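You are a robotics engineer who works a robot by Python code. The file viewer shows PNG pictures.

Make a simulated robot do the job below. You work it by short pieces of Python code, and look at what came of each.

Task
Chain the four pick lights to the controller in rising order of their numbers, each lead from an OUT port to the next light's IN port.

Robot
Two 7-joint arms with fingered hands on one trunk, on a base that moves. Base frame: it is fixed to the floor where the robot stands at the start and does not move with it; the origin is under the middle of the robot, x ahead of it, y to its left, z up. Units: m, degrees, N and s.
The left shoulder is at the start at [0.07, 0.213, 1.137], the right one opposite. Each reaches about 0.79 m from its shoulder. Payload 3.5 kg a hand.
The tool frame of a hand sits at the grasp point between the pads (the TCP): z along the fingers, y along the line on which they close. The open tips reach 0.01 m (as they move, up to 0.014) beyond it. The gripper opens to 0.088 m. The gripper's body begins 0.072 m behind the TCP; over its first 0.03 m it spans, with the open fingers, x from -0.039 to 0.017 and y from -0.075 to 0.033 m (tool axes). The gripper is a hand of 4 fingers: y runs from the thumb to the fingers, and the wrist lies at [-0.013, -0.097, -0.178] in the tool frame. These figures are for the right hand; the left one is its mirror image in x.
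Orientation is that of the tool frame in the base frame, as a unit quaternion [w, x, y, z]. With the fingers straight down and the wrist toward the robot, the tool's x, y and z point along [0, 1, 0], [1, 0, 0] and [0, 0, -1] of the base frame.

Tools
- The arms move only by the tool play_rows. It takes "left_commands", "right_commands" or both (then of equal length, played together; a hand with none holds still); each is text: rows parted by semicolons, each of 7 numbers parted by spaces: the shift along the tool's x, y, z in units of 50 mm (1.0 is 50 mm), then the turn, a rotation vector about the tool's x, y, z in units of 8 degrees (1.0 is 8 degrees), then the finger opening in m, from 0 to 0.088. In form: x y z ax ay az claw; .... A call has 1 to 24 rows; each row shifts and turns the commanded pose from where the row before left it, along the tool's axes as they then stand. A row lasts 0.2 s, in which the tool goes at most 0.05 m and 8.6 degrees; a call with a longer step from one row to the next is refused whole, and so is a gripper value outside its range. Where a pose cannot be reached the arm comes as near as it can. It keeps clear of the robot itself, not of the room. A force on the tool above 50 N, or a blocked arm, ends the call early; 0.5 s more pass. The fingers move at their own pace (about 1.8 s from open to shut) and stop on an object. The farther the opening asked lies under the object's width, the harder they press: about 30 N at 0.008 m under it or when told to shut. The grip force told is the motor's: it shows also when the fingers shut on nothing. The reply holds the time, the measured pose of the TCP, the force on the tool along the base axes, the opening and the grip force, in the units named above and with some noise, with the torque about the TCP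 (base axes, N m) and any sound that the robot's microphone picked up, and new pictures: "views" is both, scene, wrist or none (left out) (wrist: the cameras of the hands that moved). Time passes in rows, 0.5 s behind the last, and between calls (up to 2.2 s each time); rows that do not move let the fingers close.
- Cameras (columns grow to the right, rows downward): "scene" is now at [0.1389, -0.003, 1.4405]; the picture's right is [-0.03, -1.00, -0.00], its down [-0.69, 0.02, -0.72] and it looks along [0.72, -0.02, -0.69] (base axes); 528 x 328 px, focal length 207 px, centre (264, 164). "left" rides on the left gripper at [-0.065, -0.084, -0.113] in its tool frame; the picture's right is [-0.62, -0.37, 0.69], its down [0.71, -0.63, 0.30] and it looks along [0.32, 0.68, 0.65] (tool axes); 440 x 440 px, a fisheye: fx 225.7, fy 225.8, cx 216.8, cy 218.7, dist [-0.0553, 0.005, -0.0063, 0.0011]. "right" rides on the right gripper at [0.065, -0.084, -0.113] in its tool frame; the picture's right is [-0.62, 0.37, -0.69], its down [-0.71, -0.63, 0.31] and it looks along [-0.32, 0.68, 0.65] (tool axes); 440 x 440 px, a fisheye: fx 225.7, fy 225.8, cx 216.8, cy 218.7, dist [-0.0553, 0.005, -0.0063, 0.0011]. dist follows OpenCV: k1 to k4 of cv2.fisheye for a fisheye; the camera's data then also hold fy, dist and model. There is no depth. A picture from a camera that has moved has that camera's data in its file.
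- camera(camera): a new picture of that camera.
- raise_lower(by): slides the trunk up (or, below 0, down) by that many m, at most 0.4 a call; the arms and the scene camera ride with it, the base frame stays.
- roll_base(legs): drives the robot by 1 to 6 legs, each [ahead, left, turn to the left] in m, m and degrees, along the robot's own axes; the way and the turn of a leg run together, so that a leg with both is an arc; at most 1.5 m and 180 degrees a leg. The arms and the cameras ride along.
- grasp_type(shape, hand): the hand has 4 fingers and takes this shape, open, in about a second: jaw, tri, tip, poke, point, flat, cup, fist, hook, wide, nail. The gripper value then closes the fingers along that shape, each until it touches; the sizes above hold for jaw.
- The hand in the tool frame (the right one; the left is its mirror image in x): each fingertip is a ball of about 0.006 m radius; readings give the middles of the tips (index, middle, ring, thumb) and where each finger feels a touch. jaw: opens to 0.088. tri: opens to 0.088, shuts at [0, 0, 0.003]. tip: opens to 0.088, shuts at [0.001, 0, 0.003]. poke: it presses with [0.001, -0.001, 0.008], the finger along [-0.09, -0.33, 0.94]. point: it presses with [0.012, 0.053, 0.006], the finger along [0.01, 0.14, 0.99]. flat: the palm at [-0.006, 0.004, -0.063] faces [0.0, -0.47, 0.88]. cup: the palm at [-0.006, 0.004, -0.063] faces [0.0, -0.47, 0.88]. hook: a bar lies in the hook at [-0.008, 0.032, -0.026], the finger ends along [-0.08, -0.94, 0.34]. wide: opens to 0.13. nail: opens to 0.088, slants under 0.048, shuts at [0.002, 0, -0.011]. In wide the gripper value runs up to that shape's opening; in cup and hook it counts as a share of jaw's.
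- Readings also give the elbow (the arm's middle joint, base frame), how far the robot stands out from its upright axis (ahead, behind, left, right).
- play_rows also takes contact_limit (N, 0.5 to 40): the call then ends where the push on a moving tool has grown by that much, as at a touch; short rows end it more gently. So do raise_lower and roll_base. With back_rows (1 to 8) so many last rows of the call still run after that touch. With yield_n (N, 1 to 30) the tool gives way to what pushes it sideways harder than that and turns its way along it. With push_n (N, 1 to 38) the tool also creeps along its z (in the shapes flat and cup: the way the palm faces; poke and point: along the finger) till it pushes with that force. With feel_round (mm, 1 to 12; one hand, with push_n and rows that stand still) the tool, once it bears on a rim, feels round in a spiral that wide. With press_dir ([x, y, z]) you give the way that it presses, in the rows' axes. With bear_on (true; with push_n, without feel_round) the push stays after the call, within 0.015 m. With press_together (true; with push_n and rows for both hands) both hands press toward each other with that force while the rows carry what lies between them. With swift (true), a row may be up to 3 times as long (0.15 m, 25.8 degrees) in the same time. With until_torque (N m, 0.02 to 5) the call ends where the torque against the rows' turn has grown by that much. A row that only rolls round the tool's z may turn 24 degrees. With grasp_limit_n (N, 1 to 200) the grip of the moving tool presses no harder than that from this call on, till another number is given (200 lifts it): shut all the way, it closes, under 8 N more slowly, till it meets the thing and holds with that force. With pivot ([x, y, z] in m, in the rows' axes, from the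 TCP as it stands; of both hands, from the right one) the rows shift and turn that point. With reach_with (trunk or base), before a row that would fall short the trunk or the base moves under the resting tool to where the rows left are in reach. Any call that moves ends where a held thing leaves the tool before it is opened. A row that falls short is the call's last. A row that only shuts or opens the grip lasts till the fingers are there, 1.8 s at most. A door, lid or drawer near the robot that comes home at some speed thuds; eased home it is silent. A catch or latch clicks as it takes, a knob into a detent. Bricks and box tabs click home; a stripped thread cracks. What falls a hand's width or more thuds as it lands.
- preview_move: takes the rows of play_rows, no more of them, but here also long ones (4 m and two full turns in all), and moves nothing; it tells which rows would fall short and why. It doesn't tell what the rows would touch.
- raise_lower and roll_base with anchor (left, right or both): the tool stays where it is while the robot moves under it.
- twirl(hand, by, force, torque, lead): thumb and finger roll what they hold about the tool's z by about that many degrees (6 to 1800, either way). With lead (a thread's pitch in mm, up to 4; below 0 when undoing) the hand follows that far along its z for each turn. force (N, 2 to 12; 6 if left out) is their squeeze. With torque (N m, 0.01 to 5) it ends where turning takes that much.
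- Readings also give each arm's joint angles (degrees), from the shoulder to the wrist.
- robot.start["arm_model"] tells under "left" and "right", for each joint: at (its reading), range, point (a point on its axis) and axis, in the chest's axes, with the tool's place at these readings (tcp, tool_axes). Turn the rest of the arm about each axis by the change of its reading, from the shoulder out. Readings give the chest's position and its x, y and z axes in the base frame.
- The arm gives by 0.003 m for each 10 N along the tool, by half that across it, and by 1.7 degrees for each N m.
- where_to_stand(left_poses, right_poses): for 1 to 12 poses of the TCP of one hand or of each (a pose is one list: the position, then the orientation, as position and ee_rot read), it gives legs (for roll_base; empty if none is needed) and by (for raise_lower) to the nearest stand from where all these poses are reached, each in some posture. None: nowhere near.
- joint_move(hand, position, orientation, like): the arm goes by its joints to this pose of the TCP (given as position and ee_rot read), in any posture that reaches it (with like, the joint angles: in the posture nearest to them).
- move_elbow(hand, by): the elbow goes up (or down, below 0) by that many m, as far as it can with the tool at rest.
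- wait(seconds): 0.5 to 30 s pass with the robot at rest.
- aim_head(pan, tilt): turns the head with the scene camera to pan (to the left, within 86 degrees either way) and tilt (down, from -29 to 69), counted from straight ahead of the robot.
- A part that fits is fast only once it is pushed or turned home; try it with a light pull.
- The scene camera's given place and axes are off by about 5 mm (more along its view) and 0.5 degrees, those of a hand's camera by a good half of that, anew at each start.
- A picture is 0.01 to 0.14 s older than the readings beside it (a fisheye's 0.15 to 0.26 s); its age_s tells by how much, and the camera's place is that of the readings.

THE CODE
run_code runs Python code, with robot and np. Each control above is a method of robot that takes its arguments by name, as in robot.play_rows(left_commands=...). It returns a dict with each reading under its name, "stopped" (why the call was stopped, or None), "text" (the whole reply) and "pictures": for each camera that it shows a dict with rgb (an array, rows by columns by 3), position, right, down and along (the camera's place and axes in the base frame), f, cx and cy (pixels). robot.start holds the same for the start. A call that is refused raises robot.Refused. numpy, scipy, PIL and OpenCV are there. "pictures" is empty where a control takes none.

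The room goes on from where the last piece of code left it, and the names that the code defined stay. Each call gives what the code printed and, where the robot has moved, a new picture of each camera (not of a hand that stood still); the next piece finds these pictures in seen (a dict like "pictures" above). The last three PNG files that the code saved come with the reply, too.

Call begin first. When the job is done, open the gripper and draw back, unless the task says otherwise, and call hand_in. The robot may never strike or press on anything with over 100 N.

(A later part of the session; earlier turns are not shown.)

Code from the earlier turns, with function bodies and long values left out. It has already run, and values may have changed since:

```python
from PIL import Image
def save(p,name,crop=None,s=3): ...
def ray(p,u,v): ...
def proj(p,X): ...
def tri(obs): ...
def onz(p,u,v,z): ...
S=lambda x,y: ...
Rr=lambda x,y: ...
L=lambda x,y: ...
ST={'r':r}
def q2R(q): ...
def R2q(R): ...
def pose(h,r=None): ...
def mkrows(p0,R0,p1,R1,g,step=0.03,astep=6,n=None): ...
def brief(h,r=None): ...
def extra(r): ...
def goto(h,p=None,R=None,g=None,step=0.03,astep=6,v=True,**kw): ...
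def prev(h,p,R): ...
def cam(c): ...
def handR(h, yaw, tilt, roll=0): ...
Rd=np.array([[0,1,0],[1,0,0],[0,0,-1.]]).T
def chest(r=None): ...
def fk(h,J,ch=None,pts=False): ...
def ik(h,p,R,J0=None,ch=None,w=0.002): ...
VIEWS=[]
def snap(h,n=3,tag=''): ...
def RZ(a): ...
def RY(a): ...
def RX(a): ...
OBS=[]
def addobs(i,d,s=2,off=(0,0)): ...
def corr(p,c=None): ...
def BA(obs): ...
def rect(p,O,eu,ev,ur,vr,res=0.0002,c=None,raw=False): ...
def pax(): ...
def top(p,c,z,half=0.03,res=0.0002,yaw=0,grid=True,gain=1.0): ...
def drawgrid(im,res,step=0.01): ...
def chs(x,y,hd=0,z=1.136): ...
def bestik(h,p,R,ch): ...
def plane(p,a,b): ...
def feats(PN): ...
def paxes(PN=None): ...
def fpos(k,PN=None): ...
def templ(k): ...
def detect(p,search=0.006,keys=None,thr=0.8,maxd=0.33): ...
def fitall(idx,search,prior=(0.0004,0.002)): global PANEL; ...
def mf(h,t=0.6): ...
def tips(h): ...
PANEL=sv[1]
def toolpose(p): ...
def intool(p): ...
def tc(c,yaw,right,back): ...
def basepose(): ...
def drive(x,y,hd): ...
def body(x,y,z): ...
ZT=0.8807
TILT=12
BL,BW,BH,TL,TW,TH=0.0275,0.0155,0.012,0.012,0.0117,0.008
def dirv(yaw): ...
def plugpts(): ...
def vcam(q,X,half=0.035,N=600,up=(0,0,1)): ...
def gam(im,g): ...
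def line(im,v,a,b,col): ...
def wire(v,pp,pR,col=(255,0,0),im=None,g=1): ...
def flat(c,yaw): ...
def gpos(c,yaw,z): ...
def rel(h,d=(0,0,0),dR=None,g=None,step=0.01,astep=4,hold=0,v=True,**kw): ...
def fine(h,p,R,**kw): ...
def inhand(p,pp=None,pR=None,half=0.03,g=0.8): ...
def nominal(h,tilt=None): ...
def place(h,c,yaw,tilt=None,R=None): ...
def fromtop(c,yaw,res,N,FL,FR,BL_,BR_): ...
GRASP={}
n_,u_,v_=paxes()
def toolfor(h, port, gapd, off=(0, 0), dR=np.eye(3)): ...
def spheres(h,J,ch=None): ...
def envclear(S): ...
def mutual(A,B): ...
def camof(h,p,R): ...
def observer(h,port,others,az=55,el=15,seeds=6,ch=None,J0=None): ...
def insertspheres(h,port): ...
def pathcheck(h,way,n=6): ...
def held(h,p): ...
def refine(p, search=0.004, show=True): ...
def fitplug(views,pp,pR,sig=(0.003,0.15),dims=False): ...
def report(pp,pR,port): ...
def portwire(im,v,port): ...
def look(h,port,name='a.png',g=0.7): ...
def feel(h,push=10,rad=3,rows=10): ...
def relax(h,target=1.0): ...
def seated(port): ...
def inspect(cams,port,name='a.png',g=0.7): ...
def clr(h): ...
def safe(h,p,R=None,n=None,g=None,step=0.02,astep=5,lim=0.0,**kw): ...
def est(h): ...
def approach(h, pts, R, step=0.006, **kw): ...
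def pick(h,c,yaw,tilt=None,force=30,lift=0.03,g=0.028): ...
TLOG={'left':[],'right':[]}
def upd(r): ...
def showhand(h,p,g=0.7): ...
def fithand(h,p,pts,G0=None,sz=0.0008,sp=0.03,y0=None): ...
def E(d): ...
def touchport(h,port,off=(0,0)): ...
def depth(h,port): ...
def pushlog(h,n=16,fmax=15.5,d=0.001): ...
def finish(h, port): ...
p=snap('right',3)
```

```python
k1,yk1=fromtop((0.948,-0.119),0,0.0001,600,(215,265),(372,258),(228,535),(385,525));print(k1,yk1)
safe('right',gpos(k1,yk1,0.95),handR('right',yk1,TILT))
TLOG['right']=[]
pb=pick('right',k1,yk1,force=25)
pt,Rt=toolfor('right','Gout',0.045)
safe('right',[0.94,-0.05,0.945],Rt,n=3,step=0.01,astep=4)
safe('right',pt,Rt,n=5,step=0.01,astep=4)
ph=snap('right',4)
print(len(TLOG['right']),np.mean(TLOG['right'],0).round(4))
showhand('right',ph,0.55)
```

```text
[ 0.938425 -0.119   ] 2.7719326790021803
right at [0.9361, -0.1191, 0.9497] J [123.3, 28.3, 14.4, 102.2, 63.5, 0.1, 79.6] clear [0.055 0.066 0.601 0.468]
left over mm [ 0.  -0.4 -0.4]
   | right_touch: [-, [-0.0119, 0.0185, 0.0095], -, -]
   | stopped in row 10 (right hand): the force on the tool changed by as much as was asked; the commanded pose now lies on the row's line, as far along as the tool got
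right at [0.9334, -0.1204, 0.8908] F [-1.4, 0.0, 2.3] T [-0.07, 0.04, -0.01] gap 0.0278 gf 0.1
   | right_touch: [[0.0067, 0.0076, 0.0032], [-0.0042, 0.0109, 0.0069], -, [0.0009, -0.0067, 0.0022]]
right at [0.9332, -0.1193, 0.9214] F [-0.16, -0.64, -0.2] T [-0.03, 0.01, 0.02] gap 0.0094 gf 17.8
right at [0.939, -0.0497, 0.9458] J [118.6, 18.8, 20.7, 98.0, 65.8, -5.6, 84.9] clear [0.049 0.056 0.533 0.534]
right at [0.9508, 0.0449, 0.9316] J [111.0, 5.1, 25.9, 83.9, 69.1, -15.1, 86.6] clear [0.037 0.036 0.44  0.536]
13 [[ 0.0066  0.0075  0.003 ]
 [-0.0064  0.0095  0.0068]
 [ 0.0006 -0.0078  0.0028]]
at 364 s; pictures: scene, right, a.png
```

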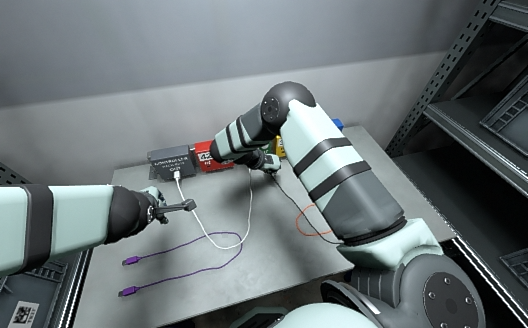

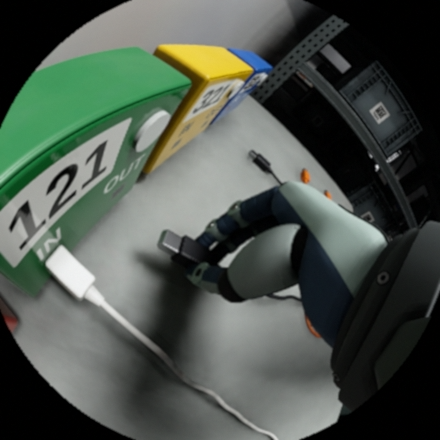

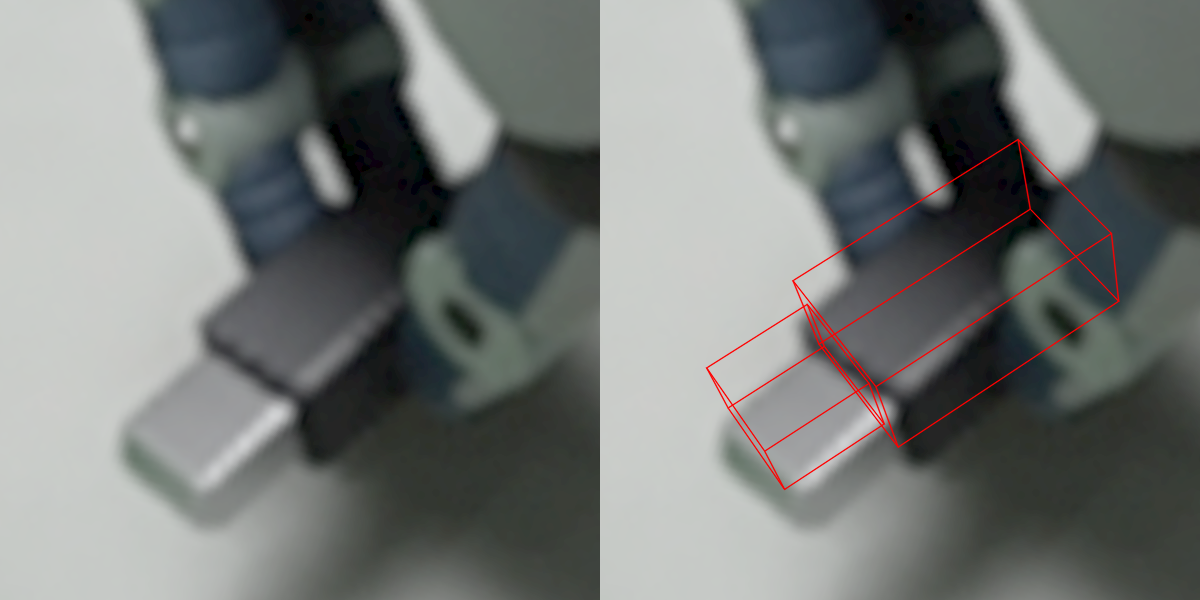

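```python
place('right',(0.93,0.0),10)
goto('right',[0.905,-0.01,0.94],handR('right',25,TILT))
p=snap('right',3)
Image.fromarray(top(p,(0.93,0.0),ZT+BH,half=0.04,yaw=10,res=0.0001,gain=0.6)).save('a.png')
```

```text
| right_touch: [[0.005, 0.0072, 0.0018], [-0.0068, 0.0105, 0.0082], -, [-0.0022, -0.0086, 0.0034]]
right at [ 0.9251 -0.0024  0.9208] err mm [-1.  -1.7  0.8] deg 0.2 F [-0.1, -0.2, -0.2] gap 0.0094 J [114.4, 12.8, 23.6, 99.2, 65.0, -3.3, 88.5] None
   | right_touch: [[0.006, 0.0067, 0.0015], [-0.008, 0.007, 0.0032], -, [-0.0044, -0.0071, 0.0024]]
right at [9.263e-01 1.000e-04 8.952e-01] err mm [ 0.2  0.8 -1.8] deg 0.2 F [-0.1, 0.1, -0.4] gap 0.0077 J [110.3, 11.7, 23.1, 96.1, 63.7, -2.1, 89.1] None
   | right_touch: [[0.0068, 0.0063, 0.0019], [-0.0092, 0.0072, 0.0029], -, [-0.004, -0.0072, 0.0022]]
   | stopped in row 7 (right hand): the force on the tool changed by as much as was asked; the commanded pose now lies on the row's line, as far along as the tool got
right at [0.9266, 0.0003, 0.8913] F [0.0, -0.3, 1.0] T [-0.01, -0.01, 0.01] gap 0.0075 gf 16.8
right at [0.9275, 0.0012, 0.8922] F [0.02, 0.14, 0.82] T [-0.03, 0.01, 0.01] gap 0.0279 gf 0.1
right at [0.9272, 0.0005, 0.9309] F [0.5, 0.0, -0.4] T [0.02, 0.0, 0.01] gap 0.0277 gf 0.1
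right at [ 0.9046 -0.0114  0.9408] err mm [-0.4 -1.4  0.8] deg 0.7 F [-0.3, -0.2, 0.2] gap 0.0277 J [122.5, 17.0, 20.8, 115.2, 60.6, 10.1, 82.1] None
at 373 s; pictures: scene, right, a.png
```

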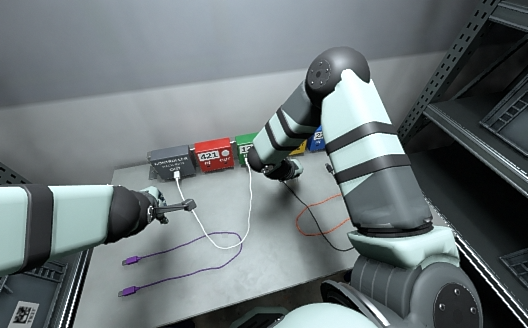

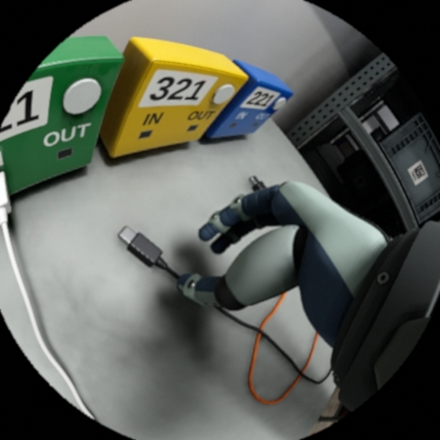

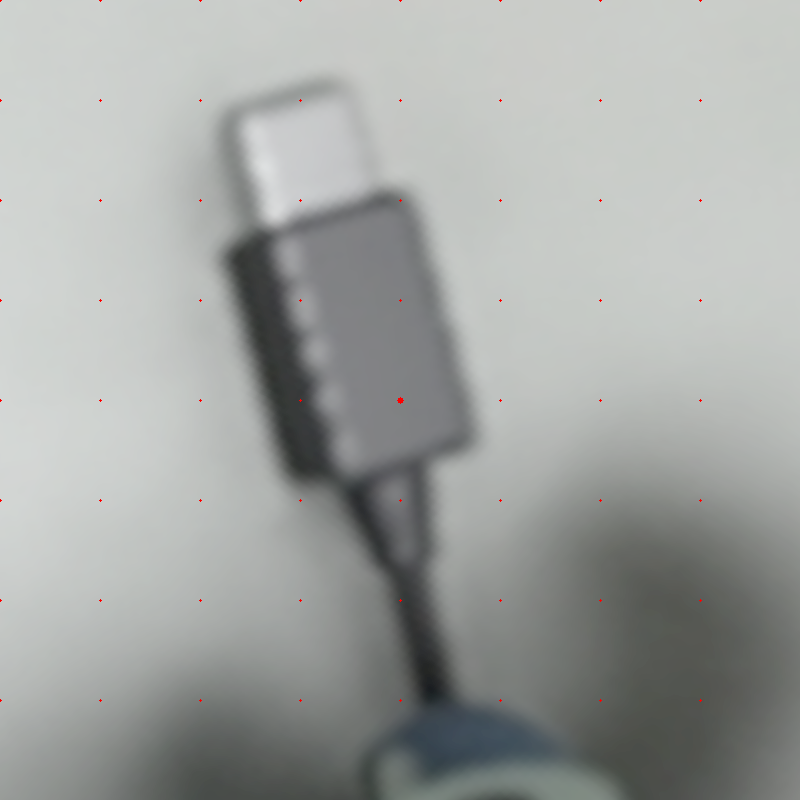

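```python
for nm,port in [('lY','Yout'),('lB','Bout')]:
    X,e=tri([(refine(VIEWS[o[0]],show=False),o[2],o[3]) for o in OBS if o[1]==nm]);print(nm,((X-fpos(port))@np.array([n_,u_,v_]).T).round(4),e)
GB=0.016
def pick(h,c,yaw,tilt=None,force=25,lift=0.03,g=0.028,gm=0.6):
    Rg=handR(h,yaw,TILT if tilt is None else tilt)
    goto(h,gpos(c,yaw,0.922),Rg,g=g,step=0.015,astep=5,v=False)
    e=approach(h,[gpos(c,yaw,z) for z in (0.912,0.904,0.898)],Rg,contact_limit=4)
    rel(h,[e[0],e[1],-0.003],step=0.001,contact_limit=1.5,v=False)
    rel(h,[0,0,-0.007],step=0.0005,contact_limit=1.0)
    rel(h,[0,0,0.0007],v=False)
    rel(h,g=0.0,grasp_limit_n=6,v=False)
    rel(h,hold=3,v=False)
    rel(h,hold=5,grasp_limit_n=force)
    pa=snap(h,2);TLOG[h]=[]
    rel(h,[0,0,lift],step=0.006,hold=3)
    pb=snap(h,2)
    G=GRASP[h]=nominal(h,tilt)
    ims=[]
    for p in (pa,pb):
        tp,tR=toolpose(p);ims.append(wire(inhand(p),tp+tR@G[0],tR@G[1],g=gm))
    Image.fromarray(np.hstack(ims)).save('b.png')
    return pb
k1,yk1=fromtop((0.93,0.0),10,0.0001,800,(268,230),(412,188),(335,487),(480,443));print(k1,yk1)
pb=pick('right',k1,yk1)
```

```text
lY [-0.0016  0.0062 -0.0541] [0.0003, 0.0001, 0.0005, 0.0005]
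lB [-0.0023  0.0059 -0.0554] [0.0008, 0.0008]
[0.93574846 0.0036791 ] 24.771100938509186
left over mm [-0.2  0.4  0.2]
   | stopped in row 7 (right hand): the force on the tool changed by as much as was asked; the commanded pose now lies on the row's line, as far along as the tool got
right at [0.9348, 0.0023, 0.8915] F [0.6, 0.3, -0.4] T [0.02, -0.04, 0.02] gap 0.0276 gf 0.1
   | right_touch: [[0.01, 0.0035, 0.0036], [-0.0084, 0.0078, 0.0029], -, [-0.0021, -0.0095, 0.0029]]
right at [0.9336, 0.0016, 0.8934] F [0.17, 0.44, 0.56] T [-0.03, -0.01, -0.02] gap 0.0049 gf 25.0
   | right_touch: [[0.0062, 0.0023, 0.0018], [-0.006, 0.0119, 0.006], -, [-0.0101, -0.0049, 0.0007]]
right at [0.9351, 0.0037, 0.923] F [0.13, -0.06, -0.02] T [0.02, -0.03, -0.04] gap 0.0041 gf 25.0
at 390 s; pictures: scene, right, b.png
```

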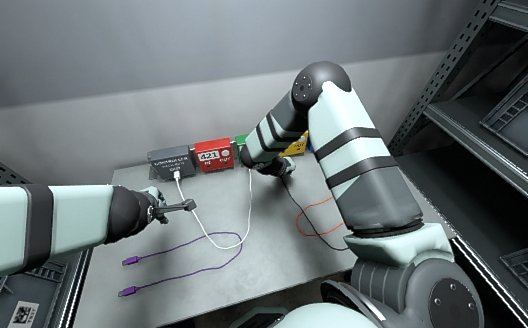

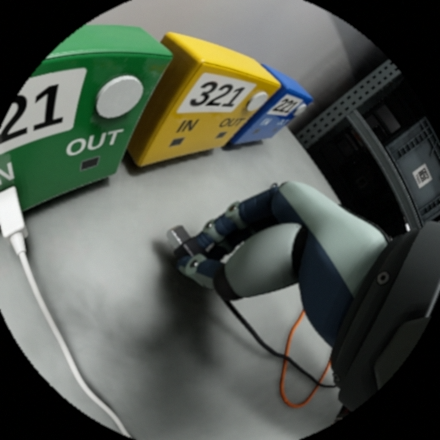

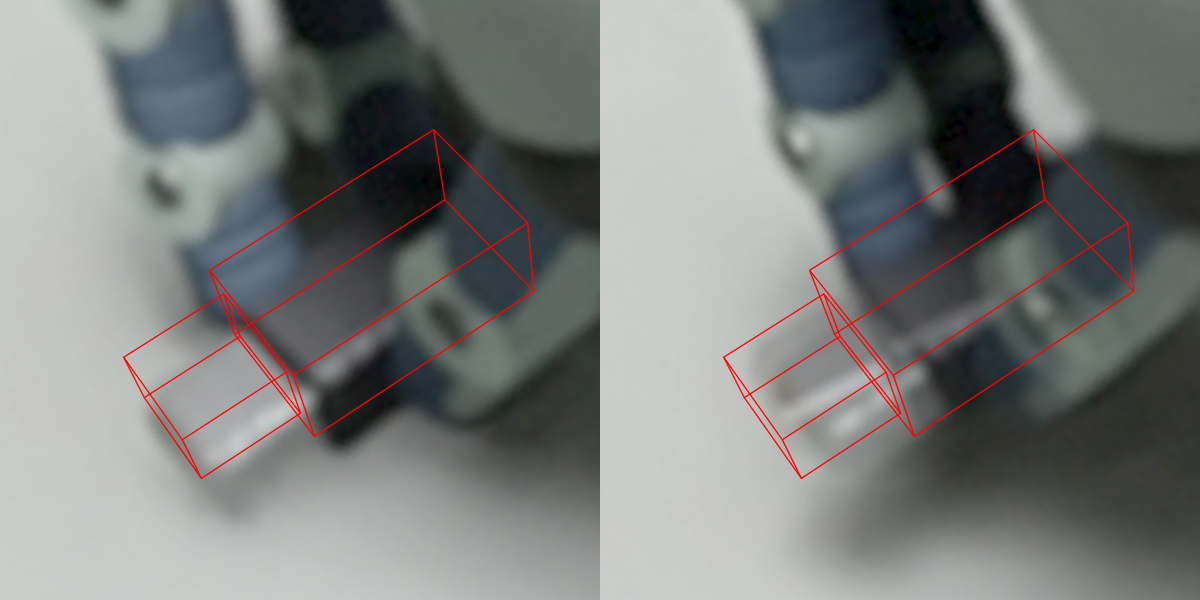

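```python
ims=[]
for i in range(4):
    p=snap('right',1);r=ST['r'];print(r['right_finger_gap'],r['right_grasp_force'],r['right_fingertips'],r.get('right_touch'),p['age_s'])
    ims.append(gam(inhand(p)['rgb'],0.55))
Image.fromarray(np.vstack([np.hstack(ims[:2]),np.hstack(ims[2:])])).save('a.png')
```

```text
0.006 25.4 [[0.0062, 0.0107, 0.0043], [-0.0082, 0.0065, 0.002], [-0.0207, -0.0026, -0.0544], [0.0056, -0.0112, 0.0024]] [[0.0059, 0.0087, 0.004], [-0.0059, 0.0053, 0.0064], None, [0.0058, -0.0076, 0.0029]] 0.241
0.006 25.0 [[0.008, 0.0094, 0.0035], [-0.0079, 0.0101, 0.0028], [-0.0207, -0.0026, -0.0544], [-0.0004, -0.0109, 0.0024]] [[0.0081, 0.0092, 0.004], [-0.0088, 0.0082, 0.0032], None, [0.0003, -0.0076, 0.0035]] 0.228
0.0059 25.6 [[0.0067, 0.0077, 0.0031], [-0.0091, 0.0105, 0.0041], [-0.0207, -0.0026, -0.0544], [-0.0054, -0.011, 0.002]] [[0.0075, 0.006, 0.0034], [-0.01, 0.0097, 0.0048], None, [-0.0045, -0.0082, 0.0018]] 0.241
0.0054 25.0 [[0.0092, 0.0092, 0.0038], [-0.0099, 0.008, 0.002], [-0.0207, -0.0026, -0.0544], [0.0037, -0.0122, 0.0031]] [[0.0094, 0.0079, 0.0041], [-0.01, 0.0063, 0.0019], None, [0.0021, -0.0084, 0.0034]] 0.257
at 393 s; pictures: scene, a.png
```

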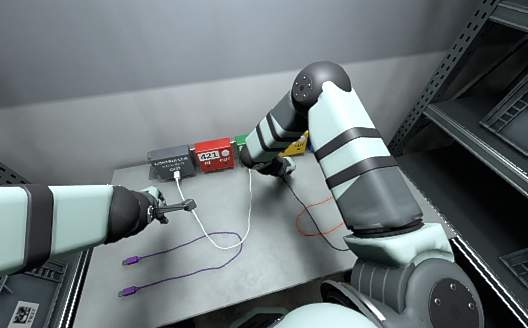

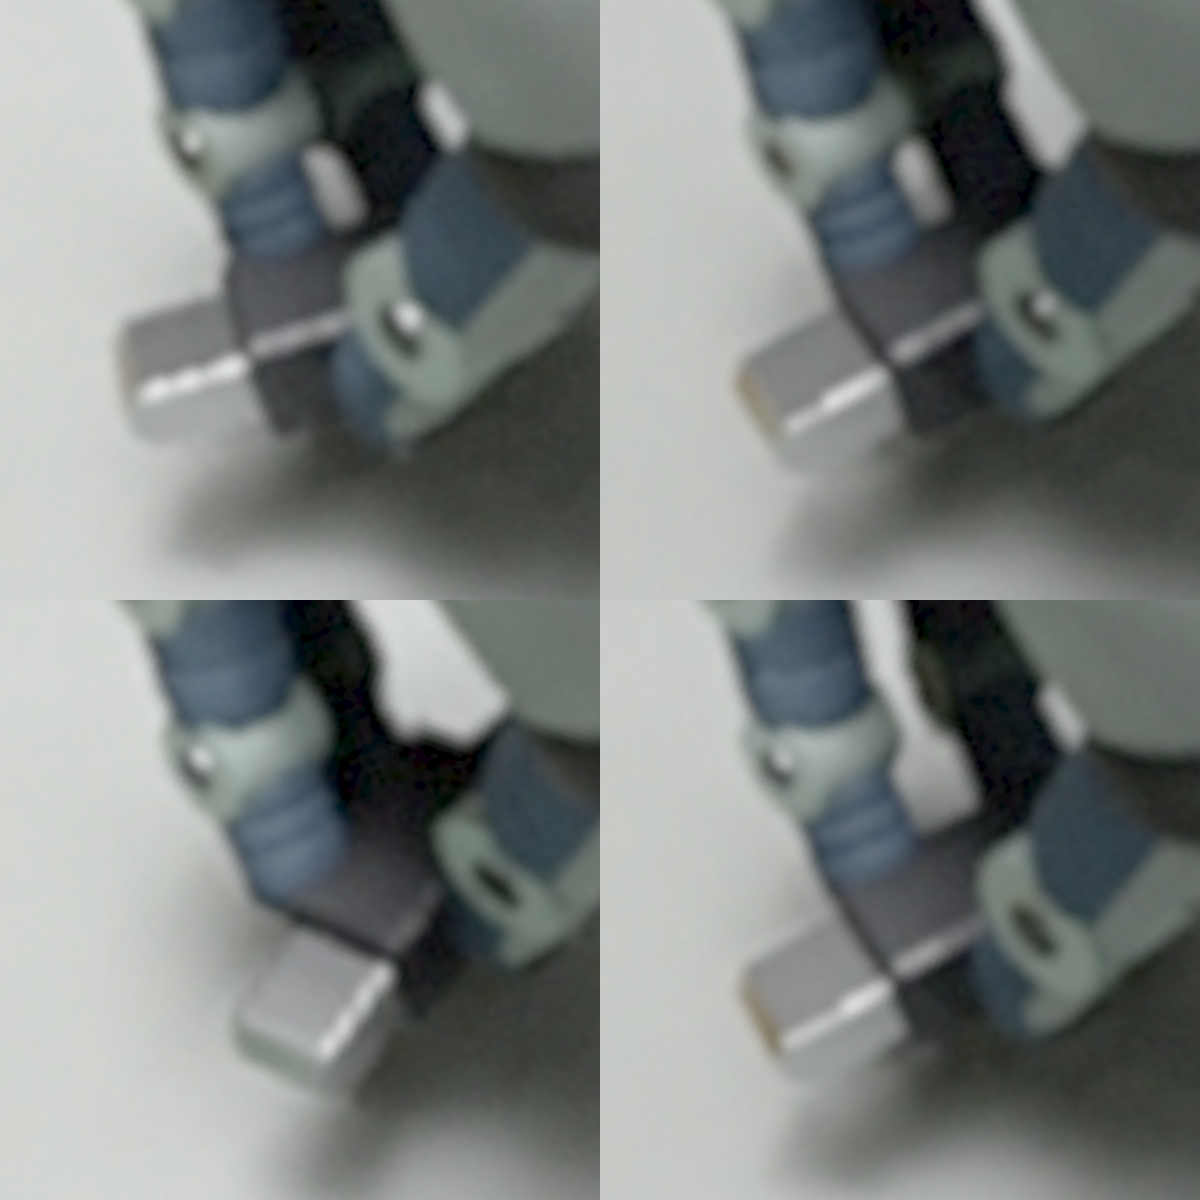

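```python
def jitter(h,n=5,name='a.png',gm=0.55):
    ims=[];T=[]
    for i in range(n):
        p=snap(h,1);r=ST['r'];T.append(np.array(r[h+'_fingertips'])[[0,1,3]]);VIEWS.pop()
        ims.append(gam(inhand(p)['rgb'],gm)[::2,::2])
    print('gap',r[h+'_finger_gap'],'gf',r[h+'_grasp_force'],'tips mm',(np.mean(T,0)*1000).round(1).tolist(),'sd max',(np.std(T,0).max()*1000).round(2))
    return np.hstack(ims)
rel('right',[0,0,-0.024],step=0.008,grasp_limit_n=18,v=False)
a=jitter('right')
rel('right',hold=3,grasp_limit_n=12,v=False)
b=jitter('right')
Image.fromarray(np.vstack([a,b])).save('a.png')
```

```text
gap 0.0054 gf 18.0 tips mm [[6.6, 8.9, 3.1], [-7.3, 9.0, 3.4], [0.1, -12.3, 3.1]] sd max 3.57
gap 0.0074 gf 12.2 tips mm [[8.6, 9.0, 3.7], [-7.0, 9.1, 3.1], [1.8, -13.4, 3.5]] sd max 0.69
at 401 s; pictures: scene, right, a.png
```

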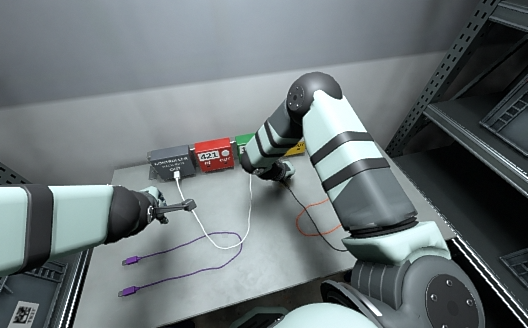

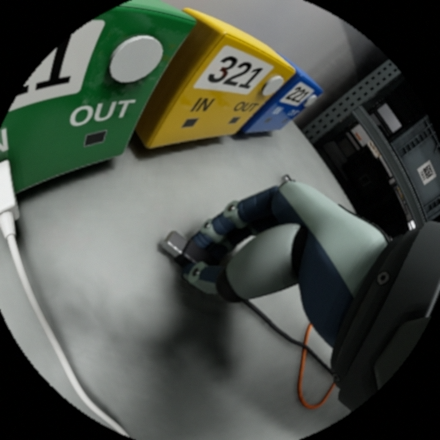

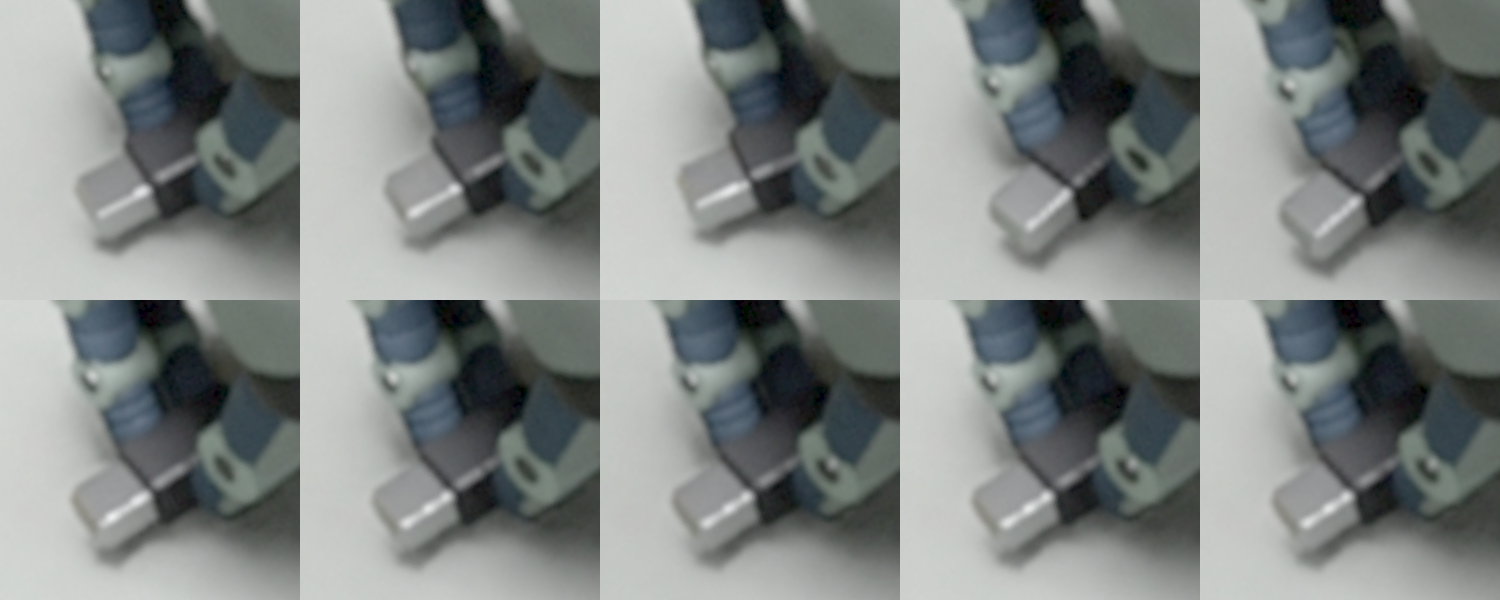

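```python
rel('right',[0,0,-0.010],step=0.001,contact_limit=1.2)
rel('right',g=0.028);rel('right',[0,0,0.04],step=0.01,v=False)
goto('right',[0.905,-0.01,0.94],handR('right',25,TILT),v=False)
p=snap('right',3)
Image.fromarray(top(p,k1,ZT+BH,half=0.04,yaw=yk1,res=0.0001,gain=0.6)).save('a.png')
```

```text
| right_touch: [[0.0074, 0.007, 0.0046], [-0.0078, 0.0065, 0.0032], -, [0.0015, -0.0096, 0.003]]
   | stopped in row 8 (right hand): the force on the tool changed by as much as was asked; the commanded pose now lies on the row's line, as far along as the tool got
right at [0.9354, 0.0016, 0.8941] F [0.4, -0.2, 1.0] T [0.01, 0.01, 0.01] gap 0.0077 gf 12.0
right at [0.9354, 0.0015, 0.894] F [0.14, -0.14, 0.05] T [-0.03, -0.02, -0.02] gap 0.0276 gf 0.1
at 407 s; pictures: scene, right, a.png
```

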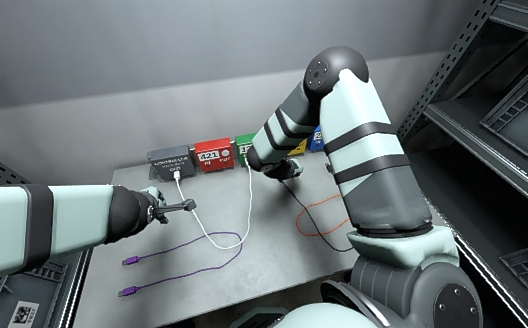

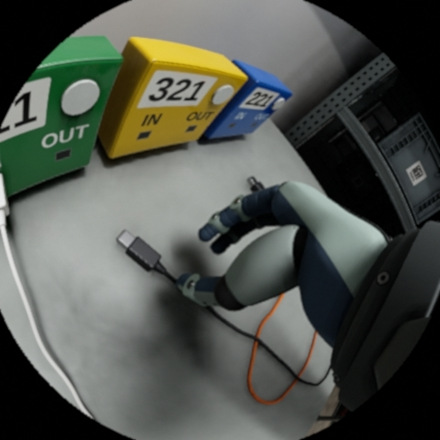

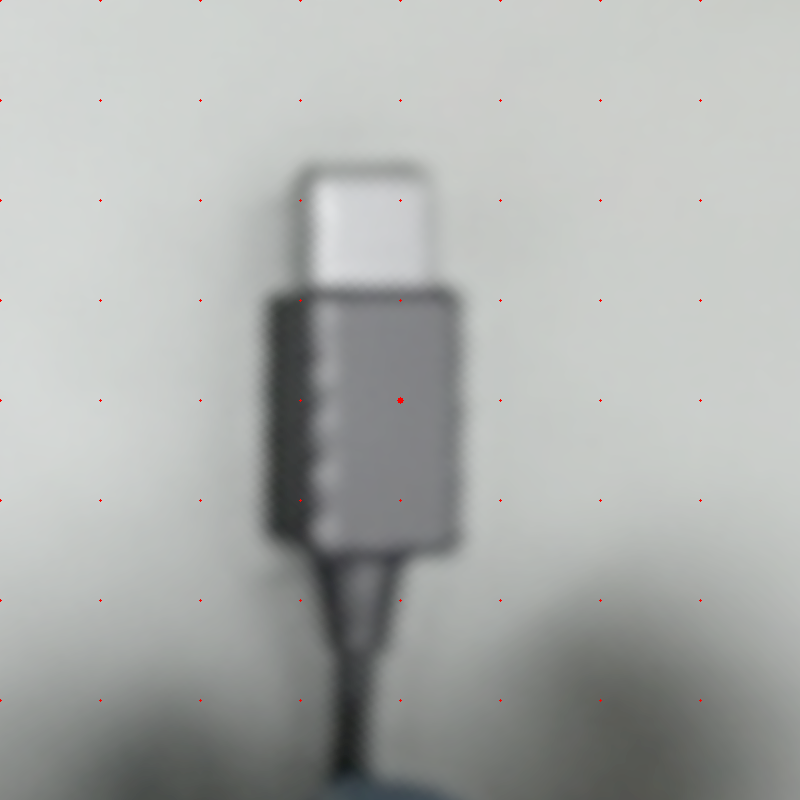

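```python
GB=0.0165
def pick(h,c,yaw,tilt=None,force=20,lift=0.02,g=0.028,gm=0.6):
    Rg=handR(h,yaw,TILT if tilt is None else tilt)
    goto(h,gpos(c,yaw,0.922),Rg,g=g,step=0.015,astep=5,v=False)
    e=approach(h,[gpos(c,yaw,z) for z in (0.912,0.904,0.898)],Rg,contact_limit=4)
    rel(h,[e[0],e[1],-0.010],step=0.001,contact_limit=1.5)
    rel(h,[0,0,0.0008],v=False)
    rel(h,g=0.0,grasp_limit_n=force)
    TLOG[h]=[]
    rel(h,[0,0,lift],step=0.005,hold=3)
    GRASP[h]=nominal(h,tilt)
    Image.fromarray(jitter(h,4,gm=gm)).save('b.png')
    p=snap(h,3);showhand(h,p,gm);return p
k1,yk1=fromtop(k1,yk1,0.0001,800,(307,287),(461,287),(307,557),(461,557));print(k1,yk1)
ph=pick('right',k1,yk1)
```

```text
[0.9330805 0.0042101] 24.771100938509186
left over mm [ 0.   0.1 -0.3]
   | right_touch: [-, [-0.0101, 0.0175, 0.0102], -, -]
   | stopped in row 10 (right hand): the force on the tool changed by as much as was asked; the commanded pose now lies on the row's line, as far along as the tool got
right at [0.9303, 0.0025, 0.8916] F [-0.3, -0.6, 0.9] T [0.03, 0.03, -0.01] gap 0.0274 gf 0.0
   | right_touch: [[0.0063, 0.0055, 0.0047], [-0.008, 0.0068, 0.0028], -, [0.001, -0.0093, 0.002]]
right at [0.9308, 0.0037, 0.8936] F [0.21, -0.28, 0.72] T [0.0, -0.03, -0.03] gap 0.0076 gf 19.4
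   | right_touch: [[0.0062, 0.0065, 0.0032], [-0.0079, 0.0063, 0.0025], -, [0.0012, -0.0103, 0.0022]]
right at [0.9296, 0.0039, 0.9121] F [-0.17, 0.23, -0.35] T [-0.02, 0.0, 0.0] gap 0.0077 gf 19.6
gap 0.0079 gf 20.1 tips mm [[6.6, 8.5, 3.8], [-8.8, 10.4, 3.4], [-0.8, -13.2, 1.8]] sd max 0.3
at 422 s; pictures: scene, right, b.png, a.png
```

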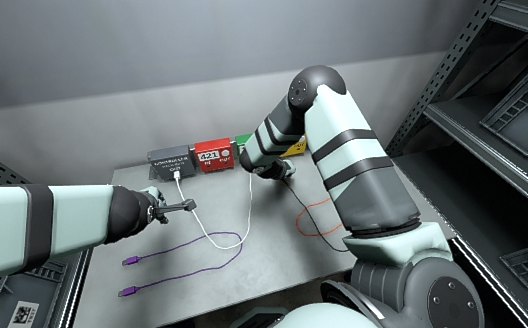

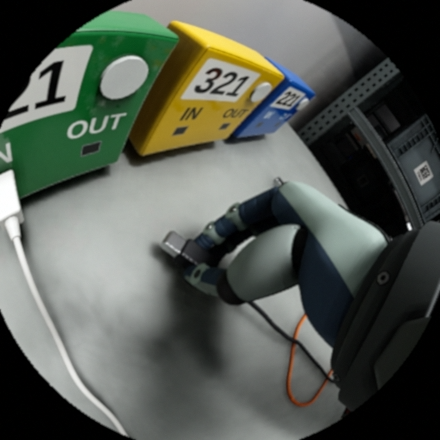

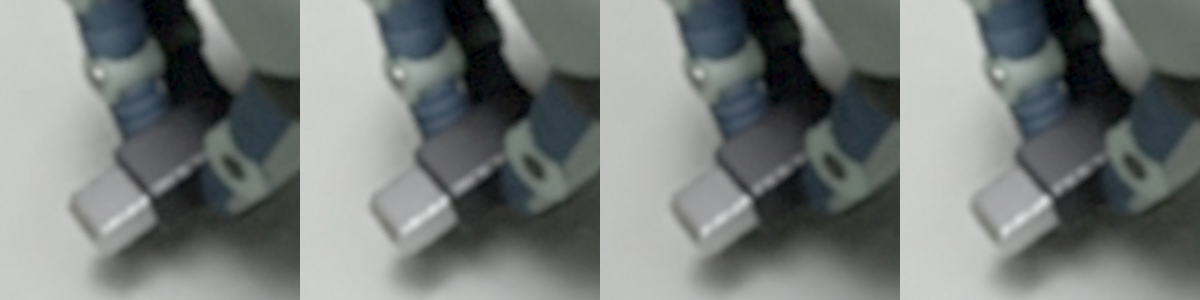

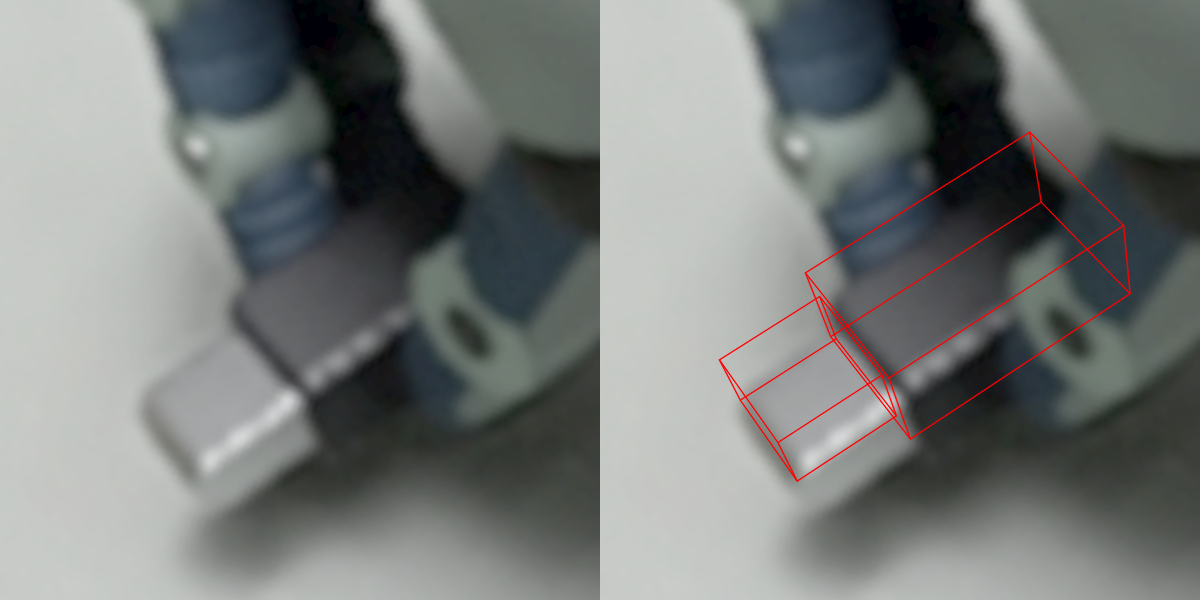

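```python
pt,Rt=toolfor('right','Gout',0.045)
safe('right',pt,Rt,n=5,step=0.01,astep=4)
ph=snap('right',4)
print(len(TLOG['right']),np.mean(TLOG['right'],0).round(4),ST['r']['right_finger_gap'])
showhand('right',ph,0.55)
```

```text
right at [0.9533, 0.0459, 0.9325] J [111.0, 4.5, 25.1, 82.8, 68.3, -16.2, 86.3] clear [0.036 0.033 0.438 0.537]
12 [[ 0.006   0.0059  0.0034]
 [-0.0076  0.0064  0.0029]
 [-0.0004 -0.0101  0.0019]] 0.0077
at 426 s; pictures: scene, right, a.png
```

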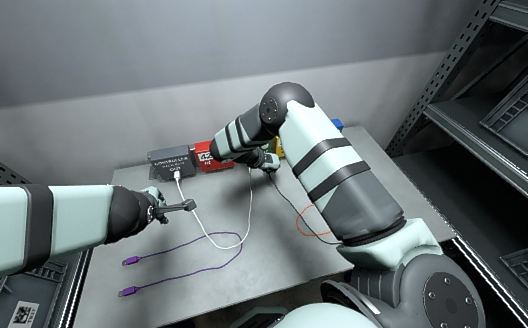

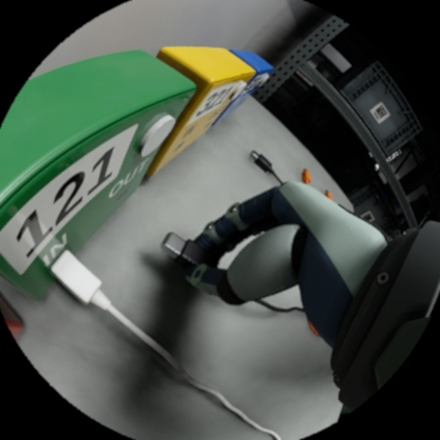

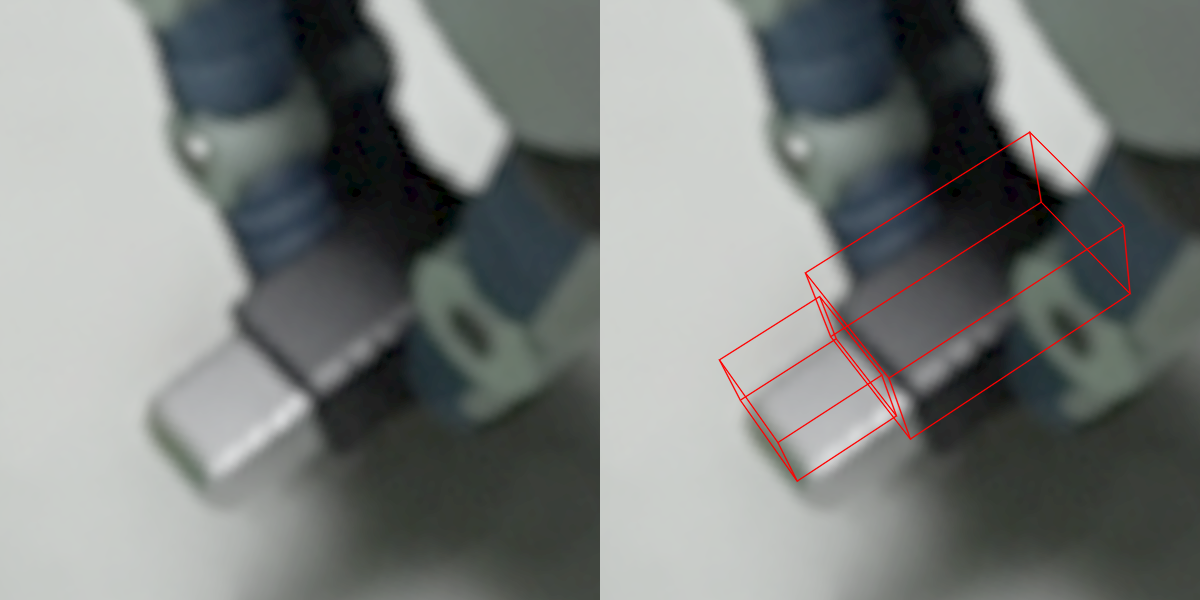

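```python
fithand('right',ph,E({'sRU-bRU':[(238,302),(330,240),(385,203)],'sLD-bLD':[(345,457),(405,420)],'tRU-rRU':[(155,395),(232,335)],'tLD-rLD':[(232,503),(315,447)],'tRD-tLD':[(148,435),(200,490)],'sRU-sLU':[(245,335),(300,385)]}))
touchport('right','Gout')
```

```text
y0 -0.002 shift mm [ 0.3  3.9 -1.4] rot deg [ 0.1 -1.5  3.2] res [ 1.   1.1  1.2 -1.1  0.2  1.6  0.1 -1.6 -0.8  1.4 -0.2  0.4 -1.4 -1.6
  0.1 -2.2  0.  -0.8  0.8]
[ 0.015  -0.0039  0.01  ]
left over mm [-0.  -0.1 -0.1]
   | right_touch: [[0.0063, 0.0054, 0.0042], [-0.0077, 0.0064, 0.003], -, [-0.0003, -0.01, 0.0014]]
   | stopped in row 6 (right hand): the force on the tool changed by as much as was asked; the commanded pose now lies on the row's line, as far along as the tool got
right at [0.9954, 0.045, 0.9346] F [-2.4, -0.5, -0.1] T [-0.02, 0.02, 0.01] gap 0.0072 gf 19.8
F nuv [-2.3  0.1  0.1]
tip: gap 1.3 right -0.2 down -0.4 mm; roll -0.1 pitch(down+) 0.1 yaw(left+) -0.2
at 436 s; pictures: scene, right, a.png
```

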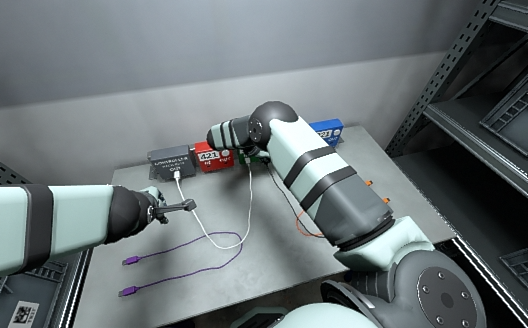

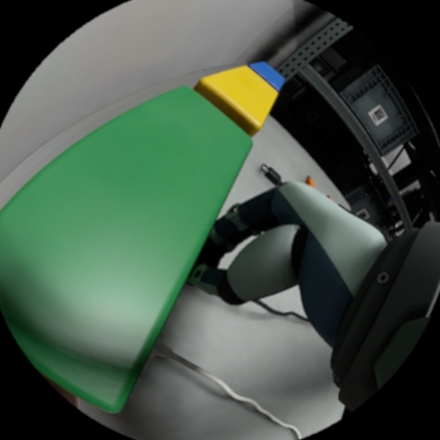

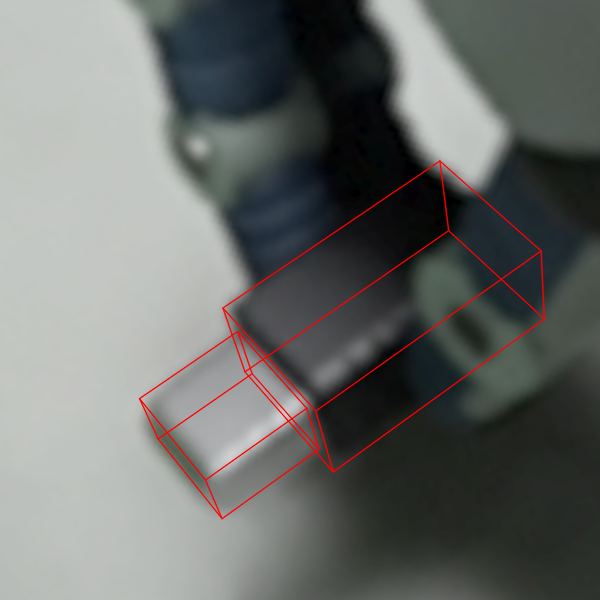

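```python
r=feel('right',push=10,rad=4);depth('right','Gout')
```

```text
| right_touch: [[0.0091, 0.0046, 0.0049], [-0.008, 0.0062, 0.0029], -, [-0.0017, -0.0096, 0.0021]]
   | the right tool went since the first touch: [0.0075, 0.0008, -0.0013]
   | stopped in row 10 (right hand): it sank and bears again, or is held from two sides; the commanded pose is now the measured one
moved n,u,v [ 7.8 -0.2  2. ] F [-4.32, -1.03, 0.1] [-4.7, -1.9, 0.4] T [-0.01, -0.03, 0.0] gap 0.0068
tip: gap -6.4 right -0.5 down 0.7 mm; roll -0.2 pitch(down+) 0.6 yaw(left+) -0.2
at 440 s; pictures: scene, right
```

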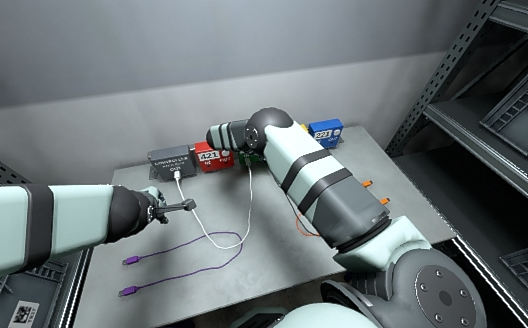

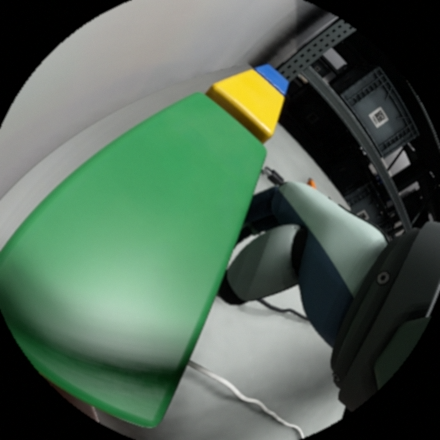

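```python
def pushhome(h,n=16,fmax=16,d=0.001,grip=28):
    snapped=None
    for i in range(n):
        r=rel(h,d*n_,hold=3,v=False,grasp_limit_n=grip)
        F=np.array(r[h+'_mean force']);e=est(h)[0]
        other=[l for l in r['text'].split('\n') if 'stopped' in l or 'heard' in l]
        print('n %.1f'%((e-PANEL[:3])@n_*1000),'F nuv',(F@np.array([n_,u_,v_]).T).round(1),'T',r[h+'_ft_torque'],r[h+'_finger_gap'],r[h+'_grasp_force'],other)
        if any('snap' in l for l in other) and snapped is None: snapped=i
        if abs(F@n_)>fmax or r['stopped'] or (snapped is not None and i>=snapped+2): break
    return snapped is not None
ok=pushhome('right');depth('right','Gout');print(ok)
```

```text
n -21.4 F nuv [-5.6 -1.2 -0.6] T [-0.04, 0.0, 0.05] 0.0065 27.7 []
n -20.9 F nuv [-7.7 -1.5 -0.9] T [-0.01, 0.01, 0.07] 0.0064 28.0 []
n -21.1 F nuv [-10.4  -0.3  -0.7] T [0.03, 0.03, 0.03] 0.0059 27.9 []
n -20.9 F nuv [-11.4   0.6  -1.5] T [0.0, 0.0, 0.02] 0.0059 27.5 []
n -18.2 F nuv [-9.1 -0.2 -1. ] T [0.02, -0.01, 0.05] 0.0059 27.9 ['heard: snap']
n -17.9 F nuv [-9.3 -1.1 -0.7] T [0.03, 0.02, 0.03] 0.0059 27.7 []
n -18.3 F nuv [-10.8  -1.8  -0.4] T [0.04, -0.02, 0.02] 0.0061 27.8 []
tip: gap -10.5 right -1.5 down 0.7 mm; roll -0.1 pitch(down+) 0.7 yaw(left+) -0.2
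True
at 446 s; pictures: scene, right
```

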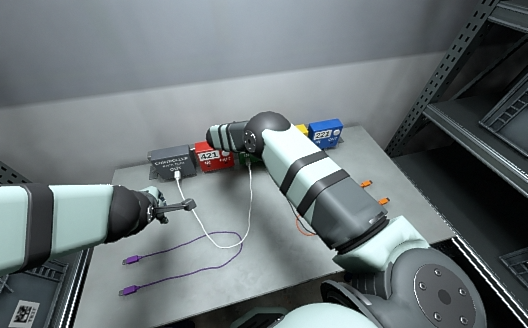

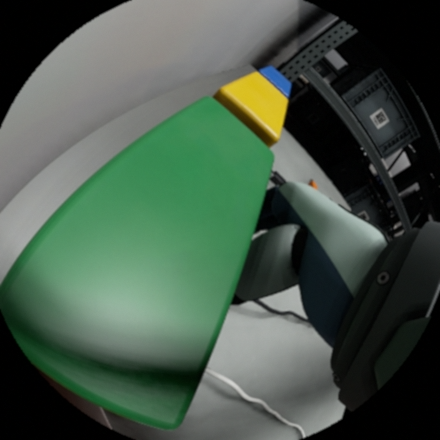

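```python
pushlog('right',n=3,fmax=13.5)
finish('right','Gout')
inspect(['right'],'Gout',g=0.55)
safe('right',[0.90,-0.10,0.99],handR('right',25,TILT))
safe('right',[0.90,-0.19,0.95],handR('right',25,TILT))
p=snap('right',3)
Image.fromarray(top(p,(0.93,-0.19),ZT+BH,half=0.05,yaw=0,res=0.000125,gain=0.6)).save('b.png')
```

```text
n -17.4 F nuv [-12.4  -0.6  -0.4] T [0.05, 0.01, -0.01] 0.0061 []
n -16.9 F nuv [-14.8  -0.7   0.2] T [0.02, 0.02, 0.06] 0.0062 []
-13.2  -9.9  -8.1  -6.3  -4.6  -2.6  0.3  1.0  3.2  
tip: gap -7.7 right -2.4 down 0.5 mm; roll -0.1 pitch(down+) 0.3 yaw(left+) -0.0
right at [1.0056, 0.0462, 0.9322] F [-0.04, 0.49, -0.06] T [0.04, 0.02, 0.0] gap 0.0283 gf 0.0
right at [0.9557, 0.042, 0.962] F [-0.1, -0.2, -0.8] T [0.01, -0.01, 0.02] gap 0.0283 gf 0.0
refine [] [0. 0. 0. 0. 0. 0.] res None
right at [0.9009, -0.1007, 0.9925] J [139.3, 29.4, 7.8, 123.4, 56.7, 13.4, 68.5] clear [0.097 0.114 0.617 0.468]
right at [0.8986, -0.1904, 0.949] J [139.6, 42.1, -6.2, 118.5, 46.6, 24.2, 52.2] clear [0.053 0.122 0.646 0.391]
at 468 s; pictures: scene, right, a.png, b.png
```

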